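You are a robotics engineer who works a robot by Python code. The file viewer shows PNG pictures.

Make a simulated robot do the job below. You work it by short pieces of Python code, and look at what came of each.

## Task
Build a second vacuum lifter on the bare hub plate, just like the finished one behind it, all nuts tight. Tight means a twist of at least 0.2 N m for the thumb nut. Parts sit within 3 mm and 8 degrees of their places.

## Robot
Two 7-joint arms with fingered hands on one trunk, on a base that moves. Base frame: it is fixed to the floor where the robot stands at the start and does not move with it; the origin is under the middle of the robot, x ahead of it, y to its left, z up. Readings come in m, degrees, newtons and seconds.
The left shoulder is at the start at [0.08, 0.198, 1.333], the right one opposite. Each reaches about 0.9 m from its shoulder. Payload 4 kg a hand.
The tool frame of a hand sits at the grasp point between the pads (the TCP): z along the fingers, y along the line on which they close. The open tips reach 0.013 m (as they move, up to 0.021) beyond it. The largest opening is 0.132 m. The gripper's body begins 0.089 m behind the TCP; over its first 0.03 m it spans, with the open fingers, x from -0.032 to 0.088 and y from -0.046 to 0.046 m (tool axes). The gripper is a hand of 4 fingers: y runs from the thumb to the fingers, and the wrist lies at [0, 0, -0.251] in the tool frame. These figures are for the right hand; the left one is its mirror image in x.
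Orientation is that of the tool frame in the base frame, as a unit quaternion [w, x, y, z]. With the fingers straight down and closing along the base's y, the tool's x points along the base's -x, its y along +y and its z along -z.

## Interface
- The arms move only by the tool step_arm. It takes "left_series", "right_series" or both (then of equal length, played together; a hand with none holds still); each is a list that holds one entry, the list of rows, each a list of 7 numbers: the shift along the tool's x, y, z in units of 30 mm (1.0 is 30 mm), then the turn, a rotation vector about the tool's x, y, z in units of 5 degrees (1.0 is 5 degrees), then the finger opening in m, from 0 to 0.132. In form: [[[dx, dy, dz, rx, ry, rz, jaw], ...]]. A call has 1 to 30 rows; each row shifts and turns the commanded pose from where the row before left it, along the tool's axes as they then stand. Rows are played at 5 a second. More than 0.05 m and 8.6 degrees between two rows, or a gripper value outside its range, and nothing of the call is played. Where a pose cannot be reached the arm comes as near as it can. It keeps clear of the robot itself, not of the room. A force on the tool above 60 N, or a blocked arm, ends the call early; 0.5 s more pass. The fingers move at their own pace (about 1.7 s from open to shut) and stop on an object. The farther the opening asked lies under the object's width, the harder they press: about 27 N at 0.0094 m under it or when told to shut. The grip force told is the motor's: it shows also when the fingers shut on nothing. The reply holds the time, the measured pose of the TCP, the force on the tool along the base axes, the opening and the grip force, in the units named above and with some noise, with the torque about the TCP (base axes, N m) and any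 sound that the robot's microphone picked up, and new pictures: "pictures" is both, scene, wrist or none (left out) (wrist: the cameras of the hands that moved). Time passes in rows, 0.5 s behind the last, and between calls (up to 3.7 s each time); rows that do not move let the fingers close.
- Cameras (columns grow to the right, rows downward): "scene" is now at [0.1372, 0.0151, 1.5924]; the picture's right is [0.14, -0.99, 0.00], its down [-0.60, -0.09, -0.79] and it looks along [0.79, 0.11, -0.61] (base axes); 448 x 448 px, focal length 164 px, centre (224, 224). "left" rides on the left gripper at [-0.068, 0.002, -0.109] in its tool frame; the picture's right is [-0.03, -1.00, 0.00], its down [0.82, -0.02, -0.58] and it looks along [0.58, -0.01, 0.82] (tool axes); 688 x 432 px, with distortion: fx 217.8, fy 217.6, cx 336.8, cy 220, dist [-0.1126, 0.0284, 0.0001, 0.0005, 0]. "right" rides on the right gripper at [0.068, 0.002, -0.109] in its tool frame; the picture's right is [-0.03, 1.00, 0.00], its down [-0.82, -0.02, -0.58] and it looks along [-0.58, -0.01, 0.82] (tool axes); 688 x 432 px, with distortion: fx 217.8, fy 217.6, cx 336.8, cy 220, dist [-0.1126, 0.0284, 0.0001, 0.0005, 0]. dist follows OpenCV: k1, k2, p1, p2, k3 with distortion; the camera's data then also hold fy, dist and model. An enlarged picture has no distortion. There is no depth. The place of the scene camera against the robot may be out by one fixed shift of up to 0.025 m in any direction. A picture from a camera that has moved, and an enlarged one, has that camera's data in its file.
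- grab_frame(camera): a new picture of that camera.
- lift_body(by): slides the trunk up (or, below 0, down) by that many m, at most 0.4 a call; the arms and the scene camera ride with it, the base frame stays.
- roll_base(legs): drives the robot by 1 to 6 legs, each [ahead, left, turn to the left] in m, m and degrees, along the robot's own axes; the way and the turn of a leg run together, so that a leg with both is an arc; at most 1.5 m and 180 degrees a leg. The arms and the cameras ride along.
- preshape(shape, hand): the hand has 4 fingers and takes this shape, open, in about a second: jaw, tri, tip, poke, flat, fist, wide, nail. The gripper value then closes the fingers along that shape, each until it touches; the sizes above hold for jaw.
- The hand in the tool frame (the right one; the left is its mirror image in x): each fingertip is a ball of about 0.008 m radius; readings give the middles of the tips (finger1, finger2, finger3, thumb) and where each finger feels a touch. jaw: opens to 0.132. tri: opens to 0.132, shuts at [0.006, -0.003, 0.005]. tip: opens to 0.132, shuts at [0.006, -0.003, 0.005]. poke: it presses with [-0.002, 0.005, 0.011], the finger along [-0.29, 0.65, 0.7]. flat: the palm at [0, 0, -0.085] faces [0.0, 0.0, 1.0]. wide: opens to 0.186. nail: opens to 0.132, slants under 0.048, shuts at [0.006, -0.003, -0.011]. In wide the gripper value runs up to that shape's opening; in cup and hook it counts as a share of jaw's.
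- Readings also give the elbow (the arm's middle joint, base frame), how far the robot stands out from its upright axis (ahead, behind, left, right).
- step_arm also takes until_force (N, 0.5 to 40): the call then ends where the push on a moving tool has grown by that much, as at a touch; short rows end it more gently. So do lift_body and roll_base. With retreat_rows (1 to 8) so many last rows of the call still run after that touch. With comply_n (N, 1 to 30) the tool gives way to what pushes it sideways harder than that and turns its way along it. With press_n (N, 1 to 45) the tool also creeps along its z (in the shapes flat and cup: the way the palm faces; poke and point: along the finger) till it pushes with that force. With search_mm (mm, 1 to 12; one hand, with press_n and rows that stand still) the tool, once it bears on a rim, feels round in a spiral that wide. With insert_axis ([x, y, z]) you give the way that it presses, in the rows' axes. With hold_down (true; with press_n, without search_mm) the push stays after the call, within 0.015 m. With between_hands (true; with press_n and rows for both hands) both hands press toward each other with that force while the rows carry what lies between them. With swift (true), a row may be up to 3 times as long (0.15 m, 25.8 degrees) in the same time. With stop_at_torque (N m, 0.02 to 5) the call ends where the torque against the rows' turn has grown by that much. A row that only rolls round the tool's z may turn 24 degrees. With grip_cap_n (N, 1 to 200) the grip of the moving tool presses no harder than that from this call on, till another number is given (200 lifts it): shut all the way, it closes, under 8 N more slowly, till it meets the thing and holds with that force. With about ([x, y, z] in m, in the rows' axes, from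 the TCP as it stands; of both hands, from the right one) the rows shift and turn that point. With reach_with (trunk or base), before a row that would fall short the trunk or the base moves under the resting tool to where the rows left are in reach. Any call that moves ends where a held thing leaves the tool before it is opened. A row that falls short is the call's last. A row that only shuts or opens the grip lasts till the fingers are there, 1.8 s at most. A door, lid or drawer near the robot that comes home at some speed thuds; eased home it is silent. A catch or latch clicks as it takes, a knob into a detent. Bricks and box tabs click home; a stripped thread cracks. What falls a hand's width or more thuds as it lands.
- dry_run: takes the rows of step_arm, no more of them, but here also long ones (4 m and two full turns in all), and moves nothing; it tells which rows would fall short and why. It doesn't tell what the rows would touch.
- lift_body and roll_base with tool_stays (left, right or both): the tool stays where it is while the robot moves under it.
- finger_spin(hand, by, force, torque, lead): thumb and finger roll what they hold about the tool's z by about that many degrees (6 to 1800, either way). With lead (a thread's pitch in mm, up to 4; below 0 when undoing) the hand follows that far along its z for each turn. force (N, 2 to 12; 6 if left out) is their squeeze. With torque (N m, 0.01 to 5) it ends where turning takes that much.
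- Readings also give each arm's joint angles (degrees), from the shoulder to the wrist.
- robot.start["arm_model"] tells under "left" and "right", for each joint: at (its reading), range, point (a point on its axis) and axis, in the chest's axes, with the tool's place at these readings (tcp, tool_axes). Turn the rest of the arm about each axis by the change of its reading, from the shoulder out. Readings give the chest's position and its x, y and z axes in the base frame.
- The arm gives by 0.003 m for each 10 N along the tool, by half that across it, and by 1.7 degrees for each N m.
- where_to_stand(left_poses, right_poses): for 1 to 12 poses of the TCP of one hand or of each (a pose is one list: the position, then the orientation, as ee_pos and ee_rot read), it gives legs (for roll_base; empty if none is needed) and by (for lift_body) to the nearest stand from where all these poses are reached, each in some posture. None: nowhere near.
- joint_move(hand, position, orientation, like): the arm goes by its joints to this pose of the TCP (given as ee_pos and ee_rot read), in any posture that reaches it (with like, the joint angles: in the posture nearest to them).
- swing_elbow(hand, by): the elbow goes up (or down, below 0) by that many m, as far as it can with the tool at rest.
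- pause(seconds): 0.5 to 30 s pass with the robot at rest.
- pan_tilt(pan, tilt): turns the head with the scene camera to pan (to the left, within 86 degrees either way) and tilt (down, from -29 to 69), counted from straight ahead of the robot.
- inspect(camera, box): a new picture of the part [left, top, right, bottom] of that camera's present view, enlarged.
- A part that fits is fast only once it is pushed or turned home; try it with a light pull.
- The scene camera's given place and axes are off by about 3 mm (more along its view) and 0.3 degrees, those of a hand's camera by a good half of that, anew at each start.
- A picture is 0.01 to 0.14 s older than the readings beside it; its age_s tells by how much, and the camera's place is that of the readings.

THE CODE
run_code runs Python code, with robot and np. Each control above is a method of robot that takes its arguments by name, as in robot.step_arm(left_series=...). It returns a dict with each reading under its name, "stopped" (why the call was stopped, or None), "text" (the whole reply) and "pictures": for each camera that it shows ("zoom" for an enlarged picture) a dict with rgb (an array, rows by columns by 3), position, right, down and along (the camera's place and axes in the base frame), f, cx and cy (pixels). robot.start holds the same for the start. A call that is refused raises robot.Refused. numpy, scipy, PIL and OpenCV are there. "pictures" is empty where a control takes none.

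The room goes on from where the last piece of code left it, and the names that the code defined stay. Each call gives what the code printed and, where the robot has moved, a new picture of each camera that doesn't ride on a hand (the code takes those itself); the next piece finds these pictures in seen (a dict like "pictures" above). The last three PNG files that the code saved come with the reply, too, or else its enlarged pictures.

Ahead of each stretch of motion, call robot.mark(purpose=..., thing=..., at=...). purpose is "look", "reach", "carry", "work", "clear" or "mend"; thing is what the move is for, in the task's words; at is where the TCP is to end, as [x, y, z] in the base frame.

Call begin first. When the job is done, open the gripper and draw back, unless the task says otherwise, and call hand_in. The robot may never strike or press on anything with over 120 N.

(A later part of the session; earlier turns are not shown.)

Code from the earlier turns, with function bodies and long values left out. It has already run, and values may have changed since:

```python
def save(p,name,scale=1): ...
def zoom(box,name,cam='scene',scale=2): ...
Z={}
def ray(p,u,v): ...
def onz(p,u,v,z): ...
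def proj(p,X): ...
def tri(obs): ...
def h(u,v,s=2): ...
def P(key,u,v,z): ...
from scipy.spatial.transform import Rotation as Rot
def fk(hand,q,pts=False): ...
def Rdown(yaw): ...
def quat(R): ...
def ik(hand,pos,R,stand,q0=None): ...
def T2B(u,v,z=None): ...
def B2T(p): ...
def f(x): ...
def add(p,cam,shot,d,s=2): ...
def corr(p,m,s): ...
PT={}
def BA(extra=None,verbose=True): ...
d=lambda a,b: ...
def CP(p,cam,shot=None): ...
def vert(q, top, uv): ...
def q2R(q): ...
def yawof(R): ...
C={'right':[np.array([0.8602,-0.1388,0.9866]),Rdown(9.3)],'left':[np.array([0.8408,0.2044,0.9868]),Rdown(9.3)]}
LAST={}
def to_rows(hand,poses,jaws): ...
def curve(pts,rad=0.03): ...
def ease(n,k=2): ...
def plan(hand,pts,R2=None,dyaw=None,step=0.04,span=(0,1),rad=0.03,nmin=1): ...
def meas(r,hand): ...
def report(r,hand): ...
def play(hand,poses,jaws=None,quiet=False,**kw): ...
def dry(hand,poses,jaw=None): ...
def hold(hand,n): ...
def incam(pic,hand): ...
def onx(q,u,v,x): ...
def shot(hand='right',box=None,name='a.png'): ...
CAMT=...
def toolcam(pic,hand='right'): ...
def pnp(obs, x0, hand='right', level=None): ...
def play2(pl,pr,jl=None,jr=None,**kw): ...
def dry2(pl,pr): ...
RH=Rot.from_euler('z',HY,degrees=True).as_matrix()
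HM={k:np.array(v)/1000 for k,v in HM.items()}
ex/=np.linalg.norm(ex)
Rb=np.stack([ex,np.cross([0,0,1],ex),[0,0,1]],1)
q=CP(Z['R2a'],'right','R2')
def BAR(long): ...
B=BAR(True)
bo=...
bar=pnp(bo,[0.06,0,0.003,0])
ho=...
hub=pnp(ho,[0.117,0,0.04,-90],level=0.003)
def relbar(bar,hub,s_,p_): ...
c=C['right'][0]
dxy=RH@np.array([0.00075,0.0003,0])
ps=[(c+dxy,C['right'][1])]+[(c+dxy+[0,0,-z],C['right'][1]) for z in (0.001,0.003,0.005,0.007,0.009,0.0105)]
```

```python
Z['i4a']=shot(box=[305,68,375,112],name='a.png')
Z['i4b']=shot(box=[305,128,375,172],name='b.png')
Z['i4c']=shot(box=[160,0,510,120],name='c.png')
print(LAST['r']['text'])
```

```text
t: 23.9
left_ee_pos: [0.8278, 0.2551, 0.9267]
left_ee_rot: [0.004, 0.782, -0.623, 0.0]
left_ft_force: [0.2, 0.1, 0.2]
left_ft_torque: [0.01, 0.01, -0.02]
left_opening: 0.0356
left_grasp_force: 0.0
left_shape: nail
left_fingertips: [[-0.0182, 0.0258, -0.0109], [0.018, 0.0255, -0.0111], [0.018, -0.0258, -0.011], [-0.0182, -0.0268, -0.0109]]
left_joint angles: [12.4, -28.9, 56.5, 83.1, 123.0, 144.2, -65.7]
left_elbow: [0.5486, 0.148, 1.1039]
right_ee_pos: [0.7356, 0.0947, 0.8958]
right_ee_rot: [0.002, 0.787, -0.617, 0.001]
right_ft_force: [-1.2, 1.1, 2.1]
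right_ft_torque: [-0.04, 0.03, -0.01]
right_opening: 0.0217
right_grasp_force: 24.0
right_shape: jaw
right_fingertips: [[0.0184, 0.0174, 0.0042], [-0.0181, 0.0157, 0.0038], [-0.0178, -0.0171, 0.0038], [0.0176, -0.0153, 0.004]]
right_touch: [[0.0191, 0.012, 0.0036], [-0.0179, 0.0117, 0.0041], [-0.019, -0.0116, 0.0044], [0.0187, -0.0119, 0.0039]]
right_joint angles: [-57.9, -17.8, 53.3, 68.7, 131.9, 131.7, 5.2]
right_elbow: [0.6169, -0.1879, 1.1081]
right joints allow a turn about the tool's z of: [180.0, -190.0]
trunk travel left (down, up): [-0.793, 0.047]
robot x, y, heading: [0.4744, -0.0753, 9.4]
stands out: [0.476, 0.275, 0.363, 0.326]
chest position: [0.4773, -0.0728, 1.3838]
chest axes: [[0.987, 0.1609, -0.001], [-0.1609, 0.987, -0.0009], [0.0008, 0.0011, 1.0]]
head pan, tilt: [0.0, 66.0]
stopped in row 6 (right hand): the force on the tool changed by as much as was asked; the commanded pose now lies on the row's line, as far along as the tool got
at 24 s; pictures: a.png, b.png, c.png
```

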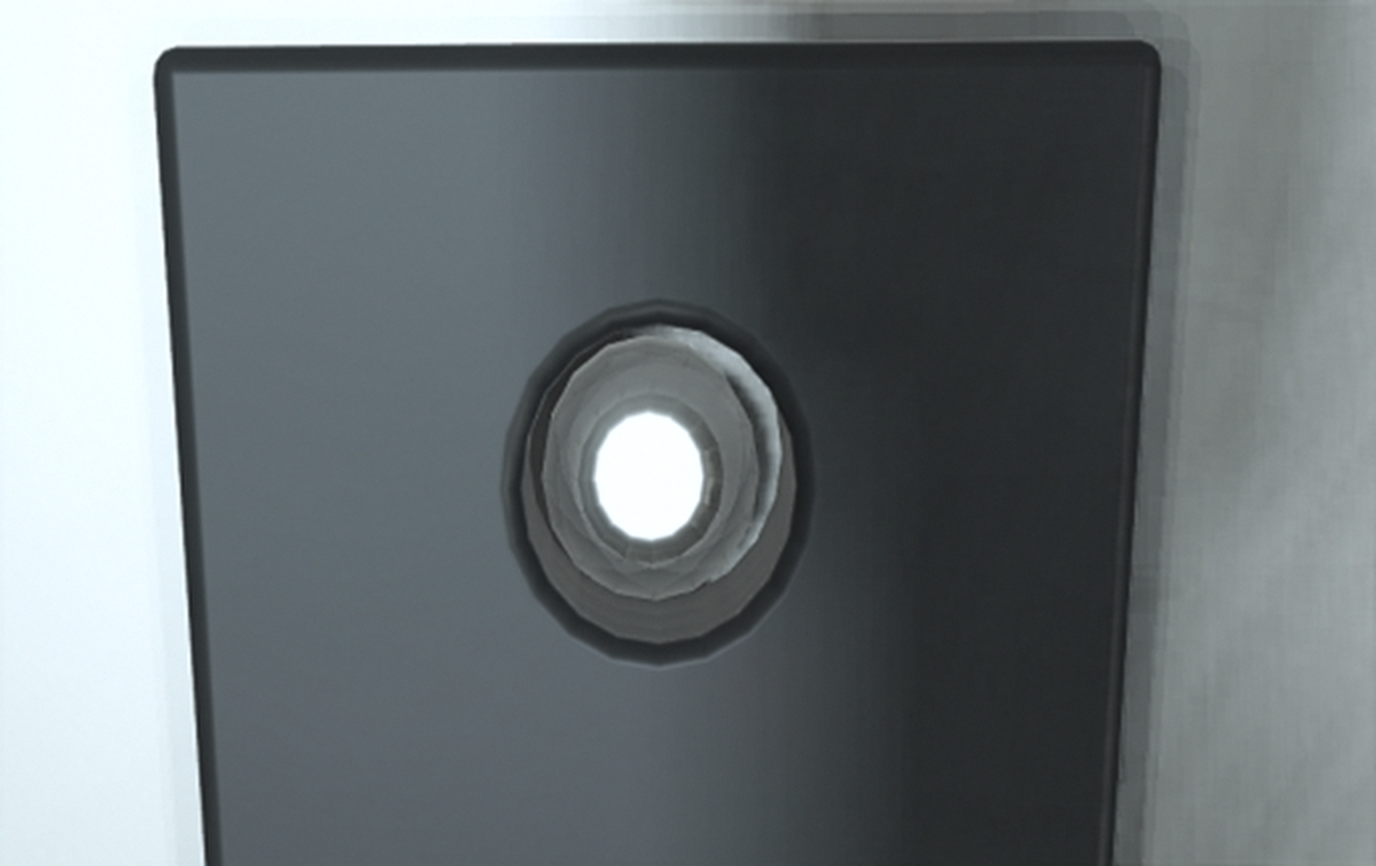

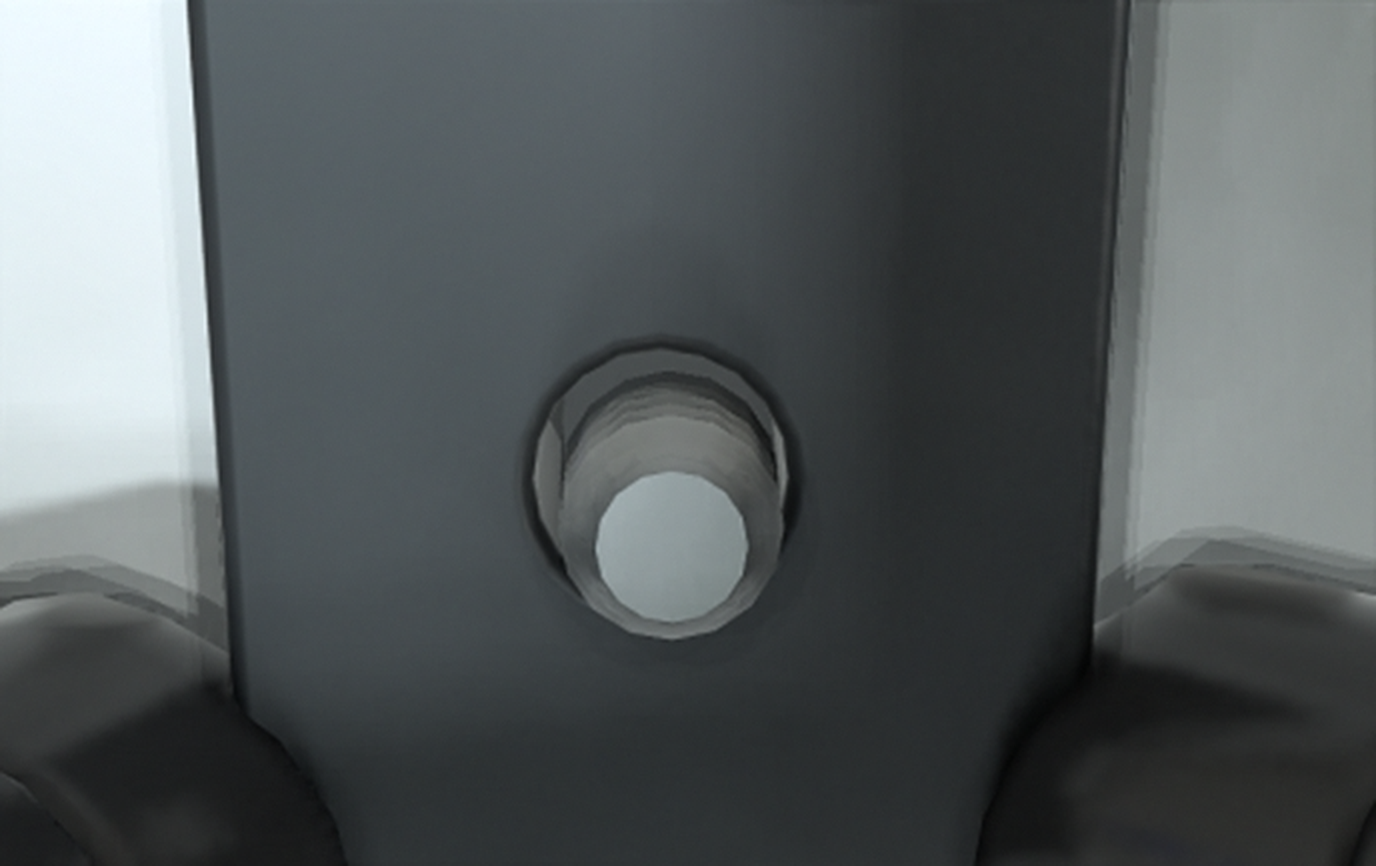

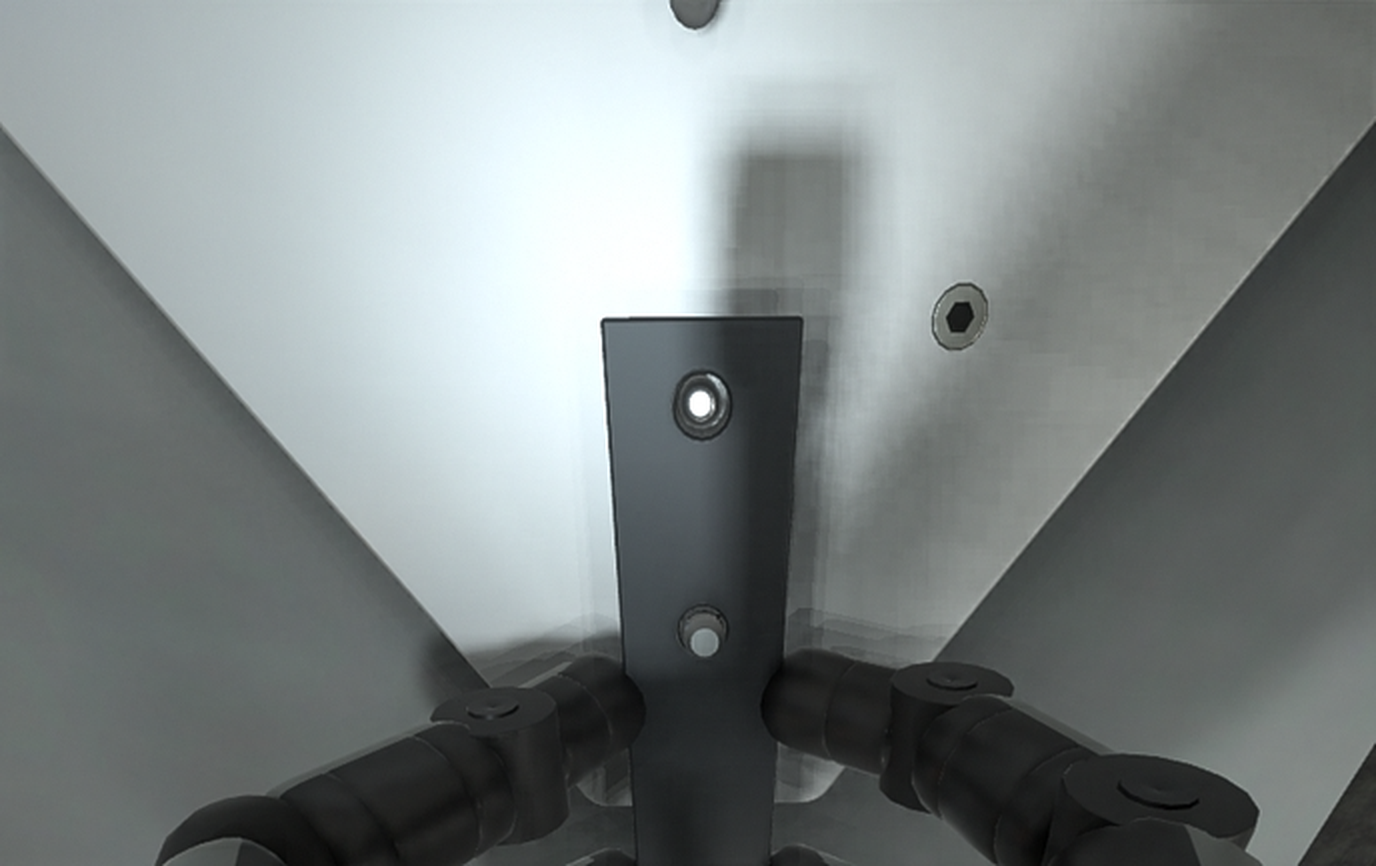

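```python
bar=pnp([(Z['i4a'],B['h1'],659,484),(Z['i4b'],B['h2'],661,467),(Z['i4a'],B['iR'],153,46),(Z['i4a'],B['iL'],1162,39),(Z['R3d'],B['t'],686,733),(Z['R3d'],B['oR'],578,494),(Z['R3d'],B['oL'],783,492)],[0.06,0,0.003,0])
hub=pnp([(Z['i4a'],HM['pL'],649,476),(Z['i4b'],HM['sL'],672,547),(Z['i4c'],HM['scrF'],960,316),(Z['i4c'],np.array([0,0.020,0]),695,29)],[0.117,0,0.02,-90],level=0.002)
e=relbar(bar,hub,'sL','pL')
def onzt(pic,u,v,z,hand='right'): return onz(toolcam(pic,hand),*h(u,v),z)
for nm,a in dict(h1=(Z['i4a'],659,484,0.0035),pin=(Z['i4a'],649,476,0.0125),h2=(Z['i4b'],661,467,0.0035),stud=(Z['i4b'],672,547,-0.0015),e1=(Z['i4a'],200,800,0.004),e2=(Z['i4a'],1118,800,0.004),e3=(Z['i4b'],229,650,0.004),e4=(Z['i4b'],1097,650,0.004)).items(): print(nm,(onzt(*a)*1000).round(2))
```

```text
pnp [58.57  2.5   3.44] yaw,tilt [-1.    0.44 -0.29] rms 1.44
pnp [115.04   2.32  20.95] yaw,tilt [-90.05   0.03  -0.02] rms 0.7
h2 bottom minus sL top (hub frame, mm) [  0.3   -0.48 -13.38]
h1 bottom minus pL top (hub frame, mm) [-0.16 -0.48  0.39]
bar axes in hub frame [[ 0.0165  0.9999  0.0047]
 [-0.9998  0.0166 -0.0072]
 [-0.0073 -0.0046  1.    ]]
h1 [58.53  2.5   3.5 ]
pin [58.12  2.26 12.5 ]
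h2 [30.67  2.01  3.5 ]
stud [30.16  2.26 -1.5 ]
e1 [51.65 -9.77  4.  ]
e2 [51.06 14.48  4.  ]
e3 [ 25.69 -10.19   4.  ]
e4 [25.1  14.11  4.  ]
at 24 s; pictures: none, as the robot has not moved
```

```python
def adjust(hand,dxyz,dyaw=0,about=(0,0,0)):
    p,R=C[hand]; R2=Rot.from_euler('z',dyaw,degrees=True).as_matrix()@R; a=np.array(about,float)
    return p+R@a-R2@a+np.array(dxyz),R2
C['right'][0][2]=0.8950
p,R=adjust('right',RH@np.array([-0.00005,0.00048,0.0005]),0.95,(0.0445,0.002,0))
ps=[(p,R),(p,R)]+[(p+[0,0,-z],R) for z in (0.0015,0.0035,0.0055,0.0075,0.0095,0.011)]
r=play('right',ps,until_force=8)
Z['i4']=shot(box=[240,30,440,180],name='a.png')
```

```text
t=25.6 right pos [0.7322 0.0937 0.8871] d(mm) [-2.9 -1.   2.6] yaw 104.70 drot [-0.16 -0.02 -0.31] F [0.3, 1.2, 5.5] T [-0.08, -0.12, -0.01] open 0.021 grip 23.5 stopped None
    right_fingertips: [[0.0184, 0.0174, 0.0042], [-0.0181, 0.0157, 0.0038], [-0.0178, -0.0171, 0.0038], [0.018, -0.0175, 0.0038]]
    right_touch: [[0.0181, 0.0117, 0.0042], [-0.0187, 0.012, 0.0038], [-0.0181, -0.0121, 0.0032], [0.0181, -0.0134, 0.0065]]
    right_joint angles: [-58.2, -17.5, 51.8, 68.8, 133.0, 129.8, 5.7]
    right joints allow a turn about the tool's z of: [170.0, -190.0]
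    chest position: [0.4774, -0.0725, 1.3836]
at 26 s; pictures: scene, a.png
```

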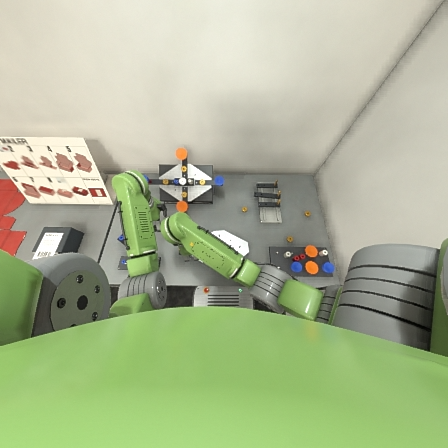

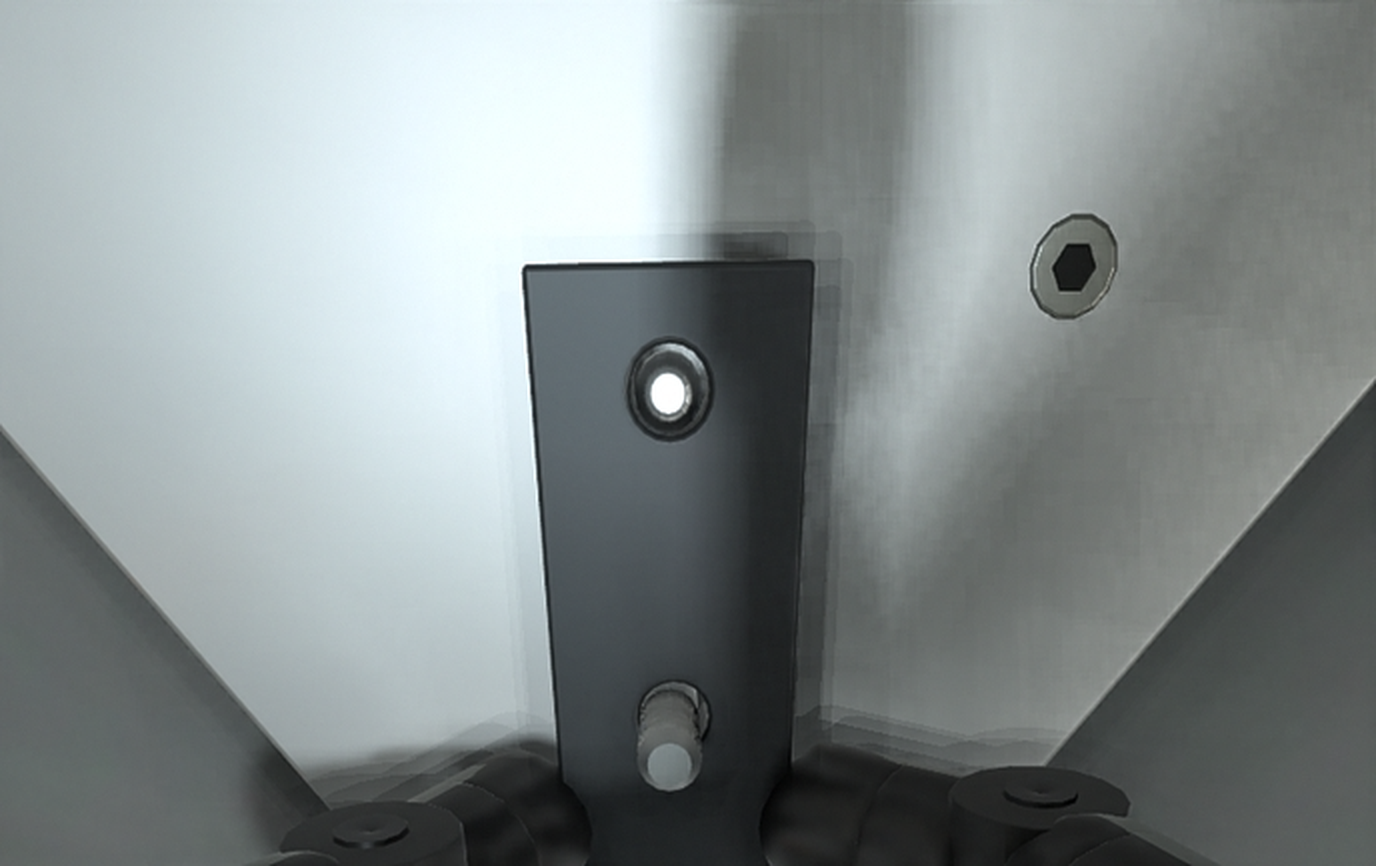

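```python
pic=Z['i4']
hub=pnp([(pic,HM['pL'],667,394),(pic,HM['sL'],670,766),(pic,HM['scrF'],1074,266)],[0.117,0,0.02,-90],level=0.001)
bar=pnp([(pic,B['h1'],670,389),(pic,B['iR'],523,265),(pic,B['iL'],814,260),(Z['R3d'],B['t'],686,733),(Z['R3d'],B['oR'],578,494),(Z['R3d'],B['oL'],783,492)],[0.06,0,0.003,0])
e=relbar(bar,hub,'sL','pL')
robot.mark(purpose='clear',thing='long arm',at=[0.735,0.095,0.93])
c,R=C['right']
r=play('right',[(c+[0,0,0.002],R),(c+[0,0,0.003],R)],0.034)
Z['i4']=shot(box=[240,30,440,180],name='a.png'); Z['i4d']=shot(box=[240,200,440,325],name='b.png')
```

```text
pnp [115.17   2.47  13.24] yaw,tilt [-91.02   0.    -0.  ] rms 0.35
pnp [58.58  1.73  2.72] yaw,tilt [-0.6   0.46  0.04] rms 1.05
h2 bottom minus sL top (hub frame, mm) [ -0.4   -0.41 -20.51]
h1 bottom minus pL top (hub frame, mm) [-0.19 -0.41 -6.59]
bar axes in hub frame [[-0.0073  1.     -0.0007]
 [-0.9999 -0.0073 -0.008 ]
 [-0.008   0.0006  1.    ]]
t=26.5 right pos [0.7341 0.0936 0.8883] d(mm) [-1.  -1.1  0.8] yaw 104.79 drot [-0.25  0.05 -0.22] F [0.3, -0.1, 1.9] T [-0.01, -0.02, -0.01] open 0.0261 grip 0.0 stopped None
    right_fingertips: [[0.0182, 0.0203, 0.0048], [-0.0185, 0.0204, 0.0046], [-0.0175, -0.0199, 0.0046], [0.0176, -0.0191, 0.0049]]
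    right_touch: [[0.0173, 0.0167, 0.0111], -, -, [0.0169, -0.0211, 0.0128]]
    right_joint angles: [-58.0, -17.5, 52.0, 68.7, 133.0, 130.1, 5.4]
    right joints allow a turn about the tool's z of: [170.0, -190.0]
    chest position: [0.4778, -0.072, 1.3834]
at 27 s; pictures: scene, a.png, b.png
```

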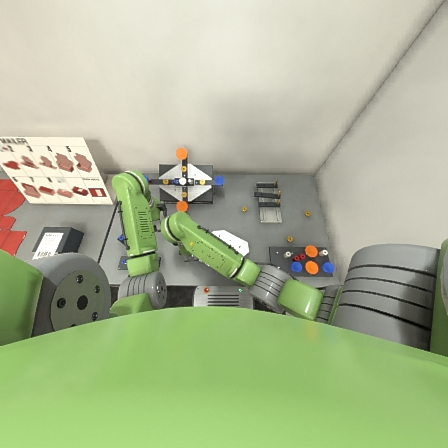

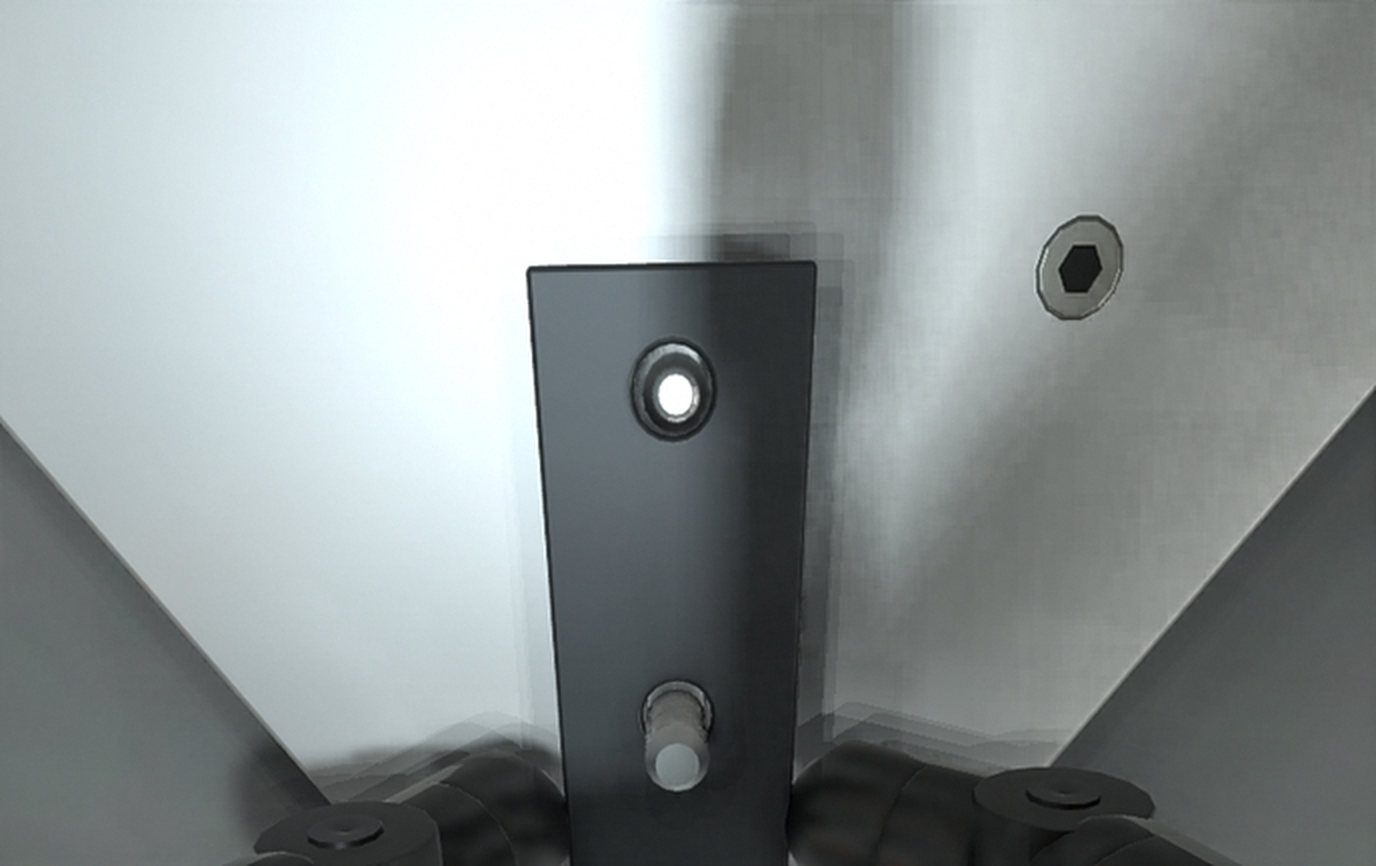

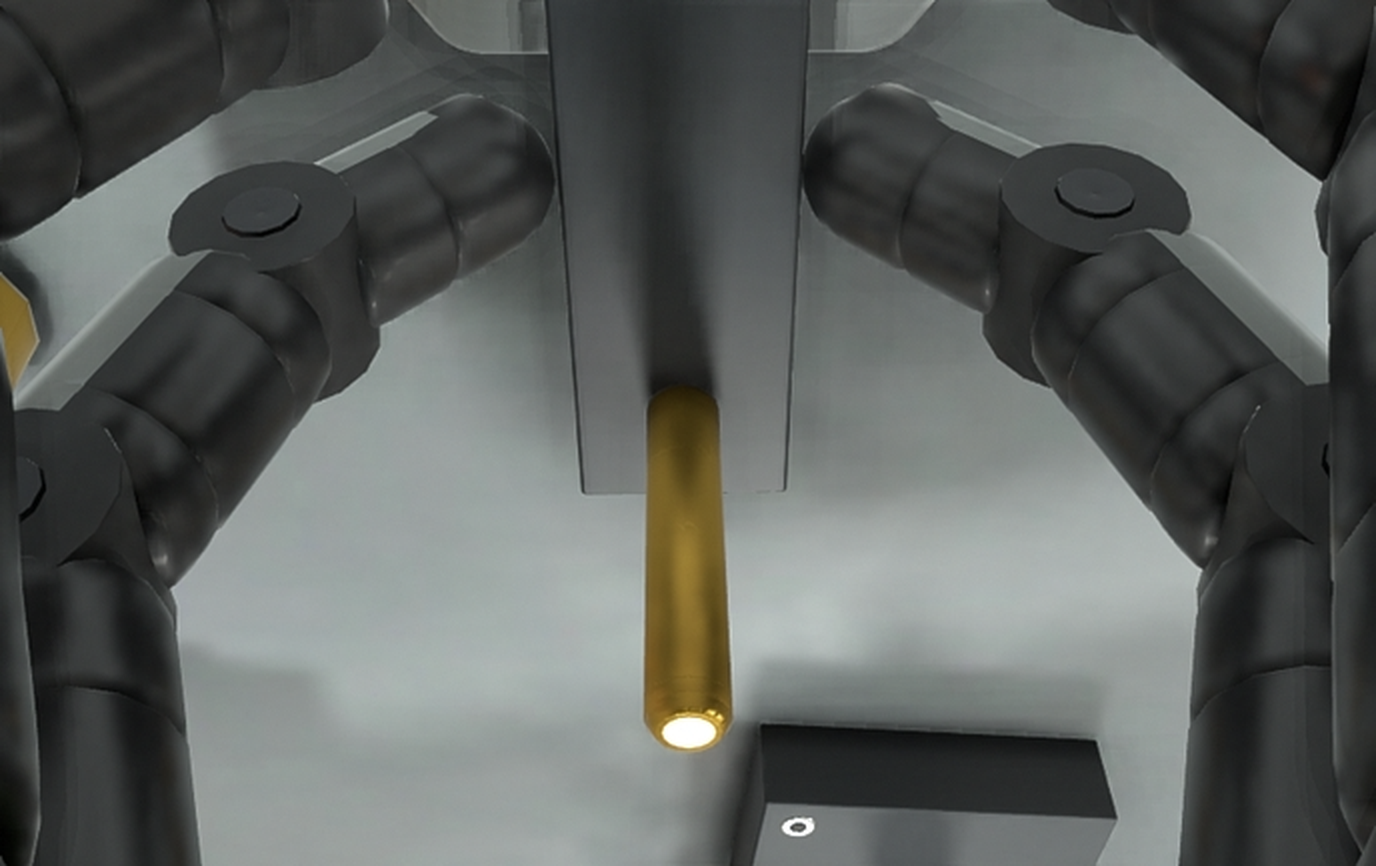

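```python
qa=CP(Z['R2a'],'right','R2'); qb=CP(Z['R2b'],'right','R2')
for zz in (0.883,0.880):
    print(zz,'near rail',B2T(onz(qa,*h(1000,333),zz)),B2T(onz(qa,*h(1000,416),zz)),'far rail',B2T(onz(qb,*h(900,222),zz)),B2T(onz(qb,*h(900,275),zz)))
for k in ('a3h1','a3t','a2h1','a2t','a1h1','a1t'): print(k,PT[k],B2T(PT[k]))
q=CP(Z['L3'],'left','L3'); print('nut',onz(q,*h(700,320),0.875))
def bargrip(k,s):
    a=PT[k+'h1']; e=(PT[k+'t']-a)*[1,1,0]; e/=np.linalg.norm(e); return a+e*s,np.degrees(np.arctan2(e[1],e[0]))
G,ang=bargrip('a3',0.043); print(G,ang)
Gr=np.r_[G[:2],0.945]; Rr=Rdown(ang+180)
pr=plan('right',[C['right'][0]+[0,0,0.06],Gr+[0,0,0.025],Gr],Rr,rad=0.04)
N1=np.array([0.807,0.168,0.875]); Rl=Rdown(140); Gl=np.r_[N1[:2],0.915]-Rl@np.array([-0.018,0,0])
pl=hold('left',6)+plan('left',[Gl+[0,0,0.015],Gl],Rl,step=0.02)
print(len(pl),len(pr)); dry2(pl,pr)
```

```text
0.883 near rail [ 0.9004 -0.4013  0.883 ] [ 0.9    -0.3931  0.883 ] far rail [ 0.9032 -0.3369  0.883 ] [ 0.9029 -0.3293  0.883 ]
0.88 near rail [ 0.9    -0.4011  0.88  ] [ 0.8996 -0.3927  0.88  ] far rail [ 0.9028 -0.3355  0.88  ] [ 0.9026 -0.3278  0.88  ]
a3h1 [ 1.0052 -0.1717  0.8933] [ 0.9699 -0.315   0.8933]
a3t [ 1.0177 -0.2538  0.9312] [ 0.9704 -0.398   0.9312]
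a2h1 [ 1.0617 -0.1464  0.8924] [ 1.0294 -0.2981  0.8924]
a2t [ 1.0672 -0.254   0.9307] [ 1.0194 -0.4054  0.9307]
a1h1 [ 1.1163 -0.156   0.8932] [ 1.0821 -0.3155  0.8932]
a1t [ 1.1298 -0.2379  0.9309] [ 1.0836 -0.3985  0.9309]
nut [0.8119 0.1662 0.875 ]
[ 1.0117 -0.2142  0.8933] -81.39400959766016
14 14
every row is in reach
left fingertips at the last pose, as now bent (base frame): [[0.789, 0.149, 0.927], [0.817, 0.126, 0.927], [0.85, 0.166, 0.927], [0.823, 0.19, 0.927]]
right fingertips at the last pose, as now bent (base frame): [[0.991, -0.237, 0.94], [0.986, -0.201, 0.939], [1.03, -0.194, 0.939], [1.034, -0.23, 0.94]]
at 27 s; pictures: scene
```

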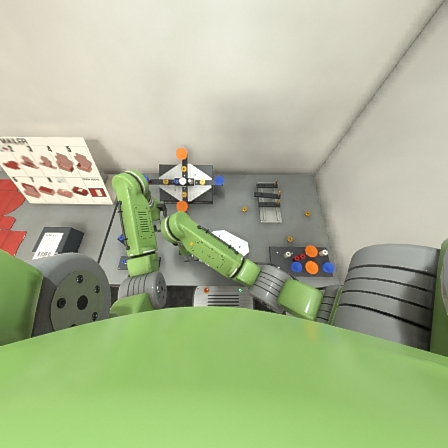

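```python
G,ang=bargrip('a3',0.049)
Gr=np.r_[G[:2],0.945]; Rr=Rdown(ang+180)
pr=plan('right',[C['right'][0]+[0,0,0.06],Gr+[0,0,0.025],Gr],Rr,rad=0.04)
N1=np.array([0.810,0.167,0.875]); Gl=np.r_[N1[:2],0.915]-Rl@np.array([-0.018,0,0])
pl=hold('left',6)+plan('left',[Gl+[0,0,0.015],Gl],Rl,step=0.02)
robot.mark(purpose='reach',thing='thumb nut (left hand), short arm (right hand)',at=[float(Gl[0]),float(Gl[1]),0.865])
r=play2(pl,pr,jl=0.037,jr=0.034)
L4=shot('left',name='a.png'); Z['L4']=shot('left',box=[240,110,440,235],name='b.png'); R4=shot('right',name='c.png')
```

```text
t=30.7 left pos [0.8236 0.1587 0.9165] d(mm) [-0.2  3.3  1.5] yaw 140.01 drot [-0.32  0.12  0.01] F [0.5, 0.2, 0.5] T [-0.03, 0.0, -0.02] open 0.0356 grip 0.0 stopped None
    left_fingertips: [[-0.0182, 0.0258, -0.0109], [0.018, 0.0255, -0.0111], [0.018, -0.0258, -0.011], [-0.0182, -0.0268, -0.0109]]
    left_joint angles: [-4.4, -27.4, 43.8, 96.5, 119.4, 149.0, -15.8]
    left joints allow a turn about the tool's z of: [170.0, -200.0]
    right joints allow a turn about the tool's z of: [250.0, -130.0]
    chest position: [0.4793, -0.074, 1.3826]
t=30.7 right pos [ 1.0126 -0.2225  0.9454] d(mm) [ 0.  -2.4  0.4] yaw 98.76 drot [0.07 0.09 0.15] F [-0.1, 0.1, -0.3] T [-0.03, 0.0, -0.02] open 0.0322 grip 0.0 stopped None
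    right_fingertips: [[0.018, 0.0247, 0.0062], [-0.0172, 0.0253, 0.0048], [-0.0175, -0.0243, 0.0049], [0.0176, -0.0254, 0.005]]
    right_joint angles: [4.8, -12.5, 66.6, 51.7, 130.3, 134.3, -54.1]
    left joints allow a turn about the tool's z of: [170.0, -200.0]
    right joints allow a turn about the tool's z of: [250.0, -130.0]
    chest position: [0.4793, -0.074, 1.3826]
at 31 s; pictures: scene, a.png, b.png, c.png
```

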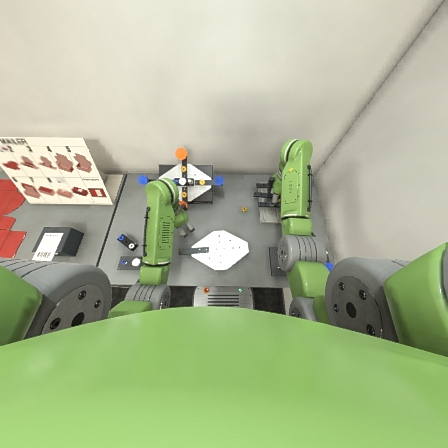

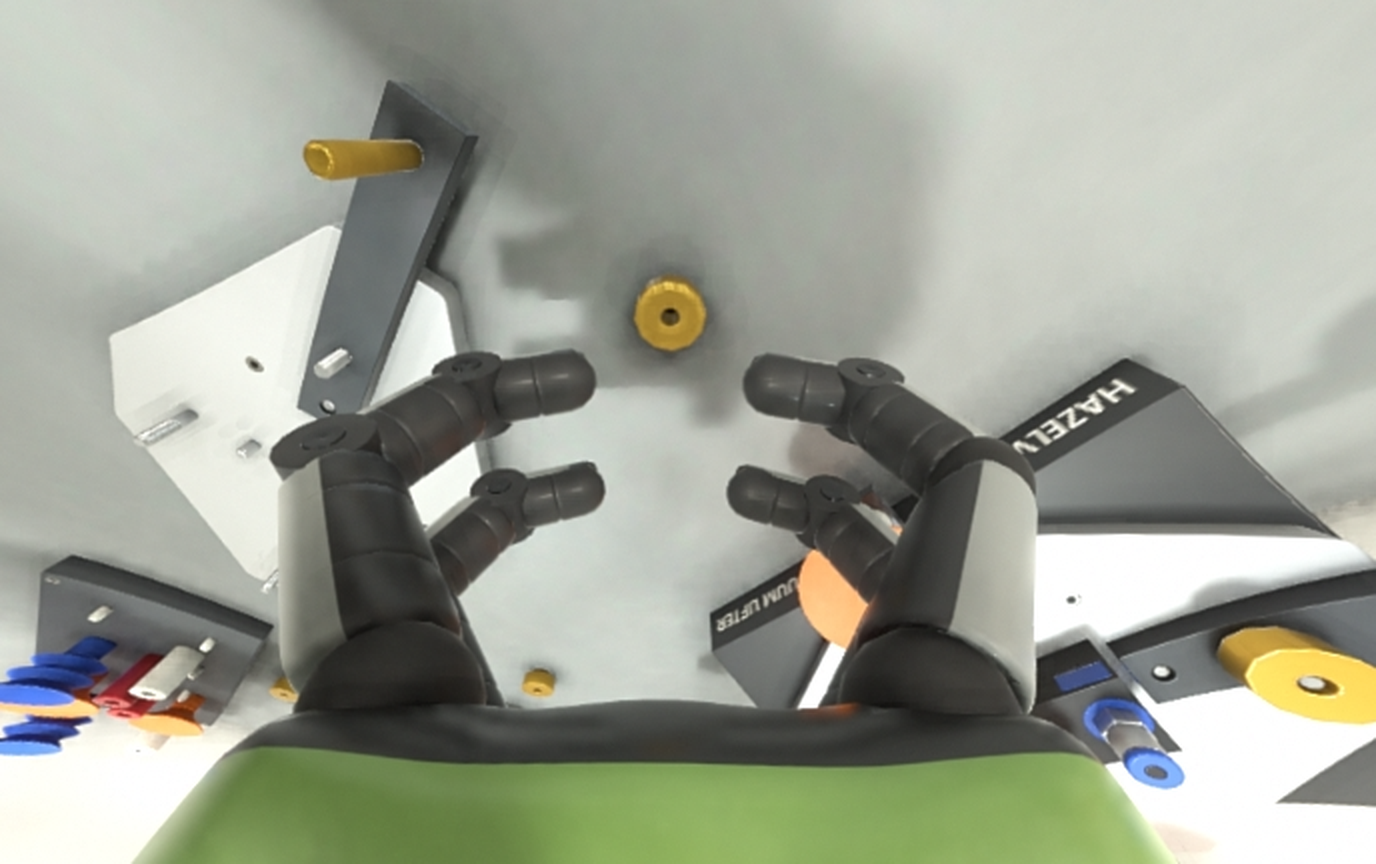

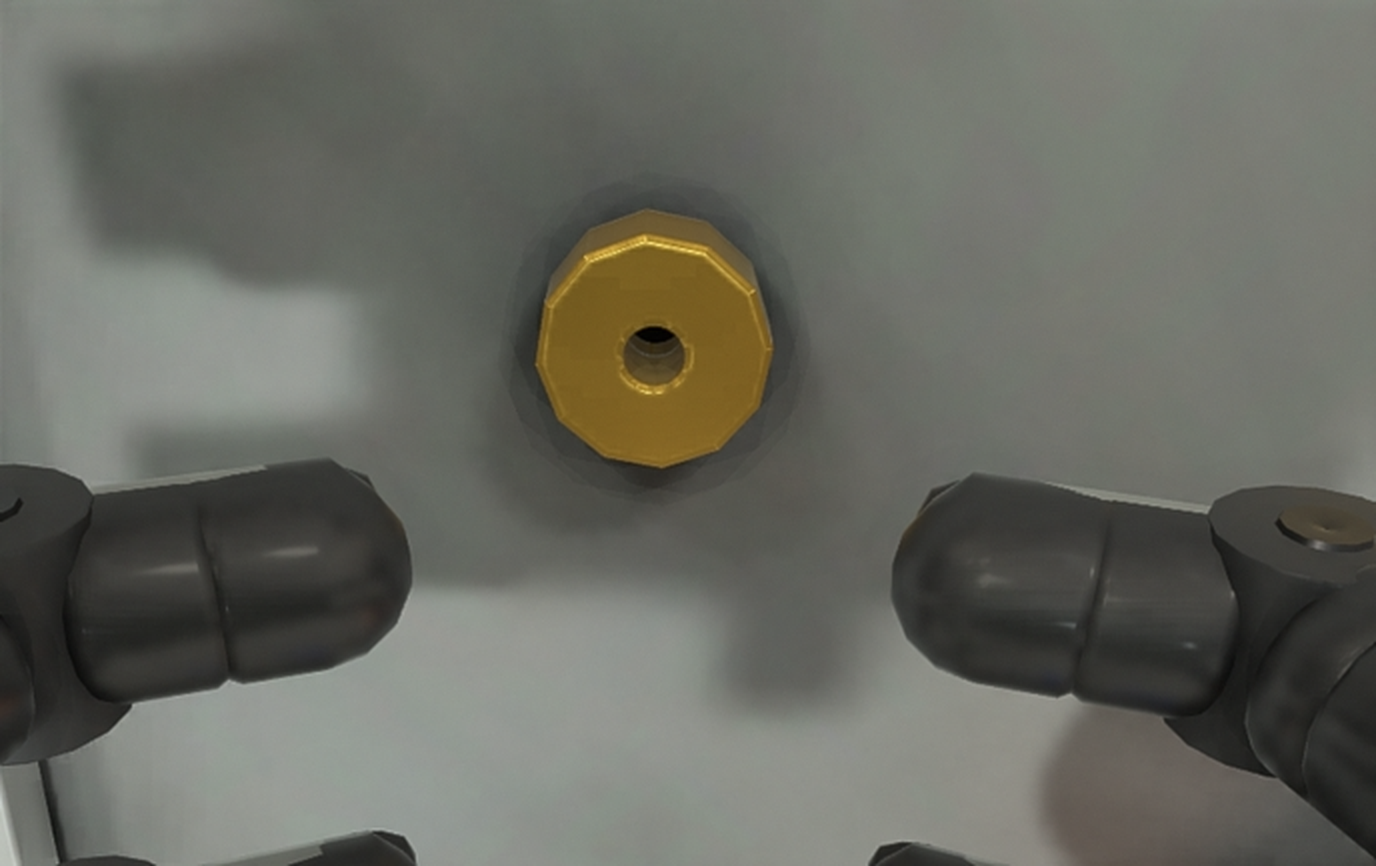

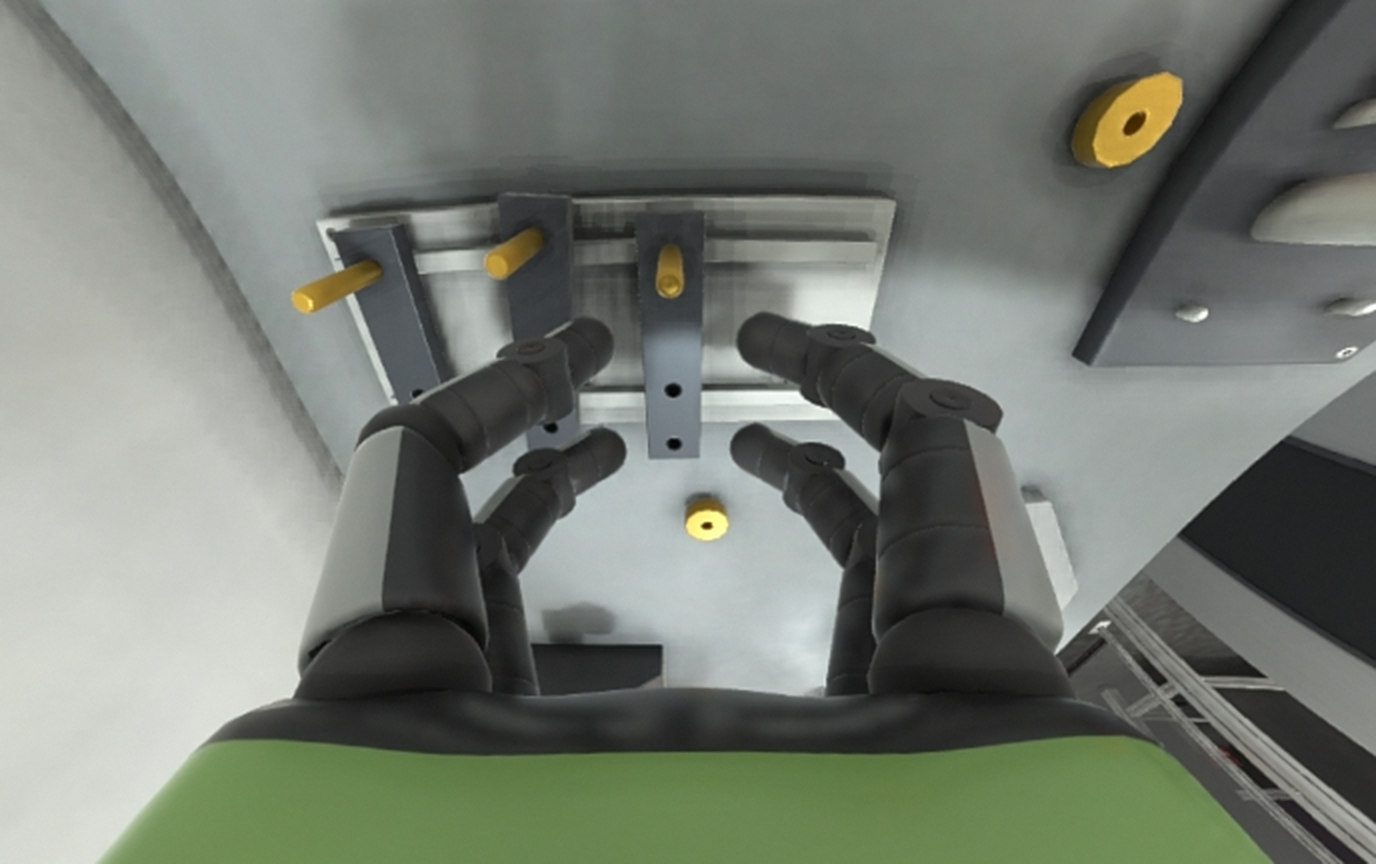

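```python
Z['L4h']=shot('left',box=[45,100,245,240],name='a.png')
Z['L4p']=shot('left',box=[130,30,270,120],name='b.png')
Z['R4']=shot('right',box=[240,110,440,240],name='c.png')
p,R=meas(LAST['r'],'left'); CAMT['left']=dict(position=R.T@(L4['position']-p),right=R.T@L4['right'],down=R.T@L4['down'],along=R.T@L4['along']); print(CAMT['left'])
```

```text
{'position': array([-0.0672,  0.0033, -0.1095]), 'right': array([-0.0246, -0.9998,  0.0016]), 'down': array([ 0.8163, -0.021 , -0.5773]), 'along': array([ 0.577 , -0.0129,  0.8166])}
at 31 s; pictures: a.png, b.png, c.png
```

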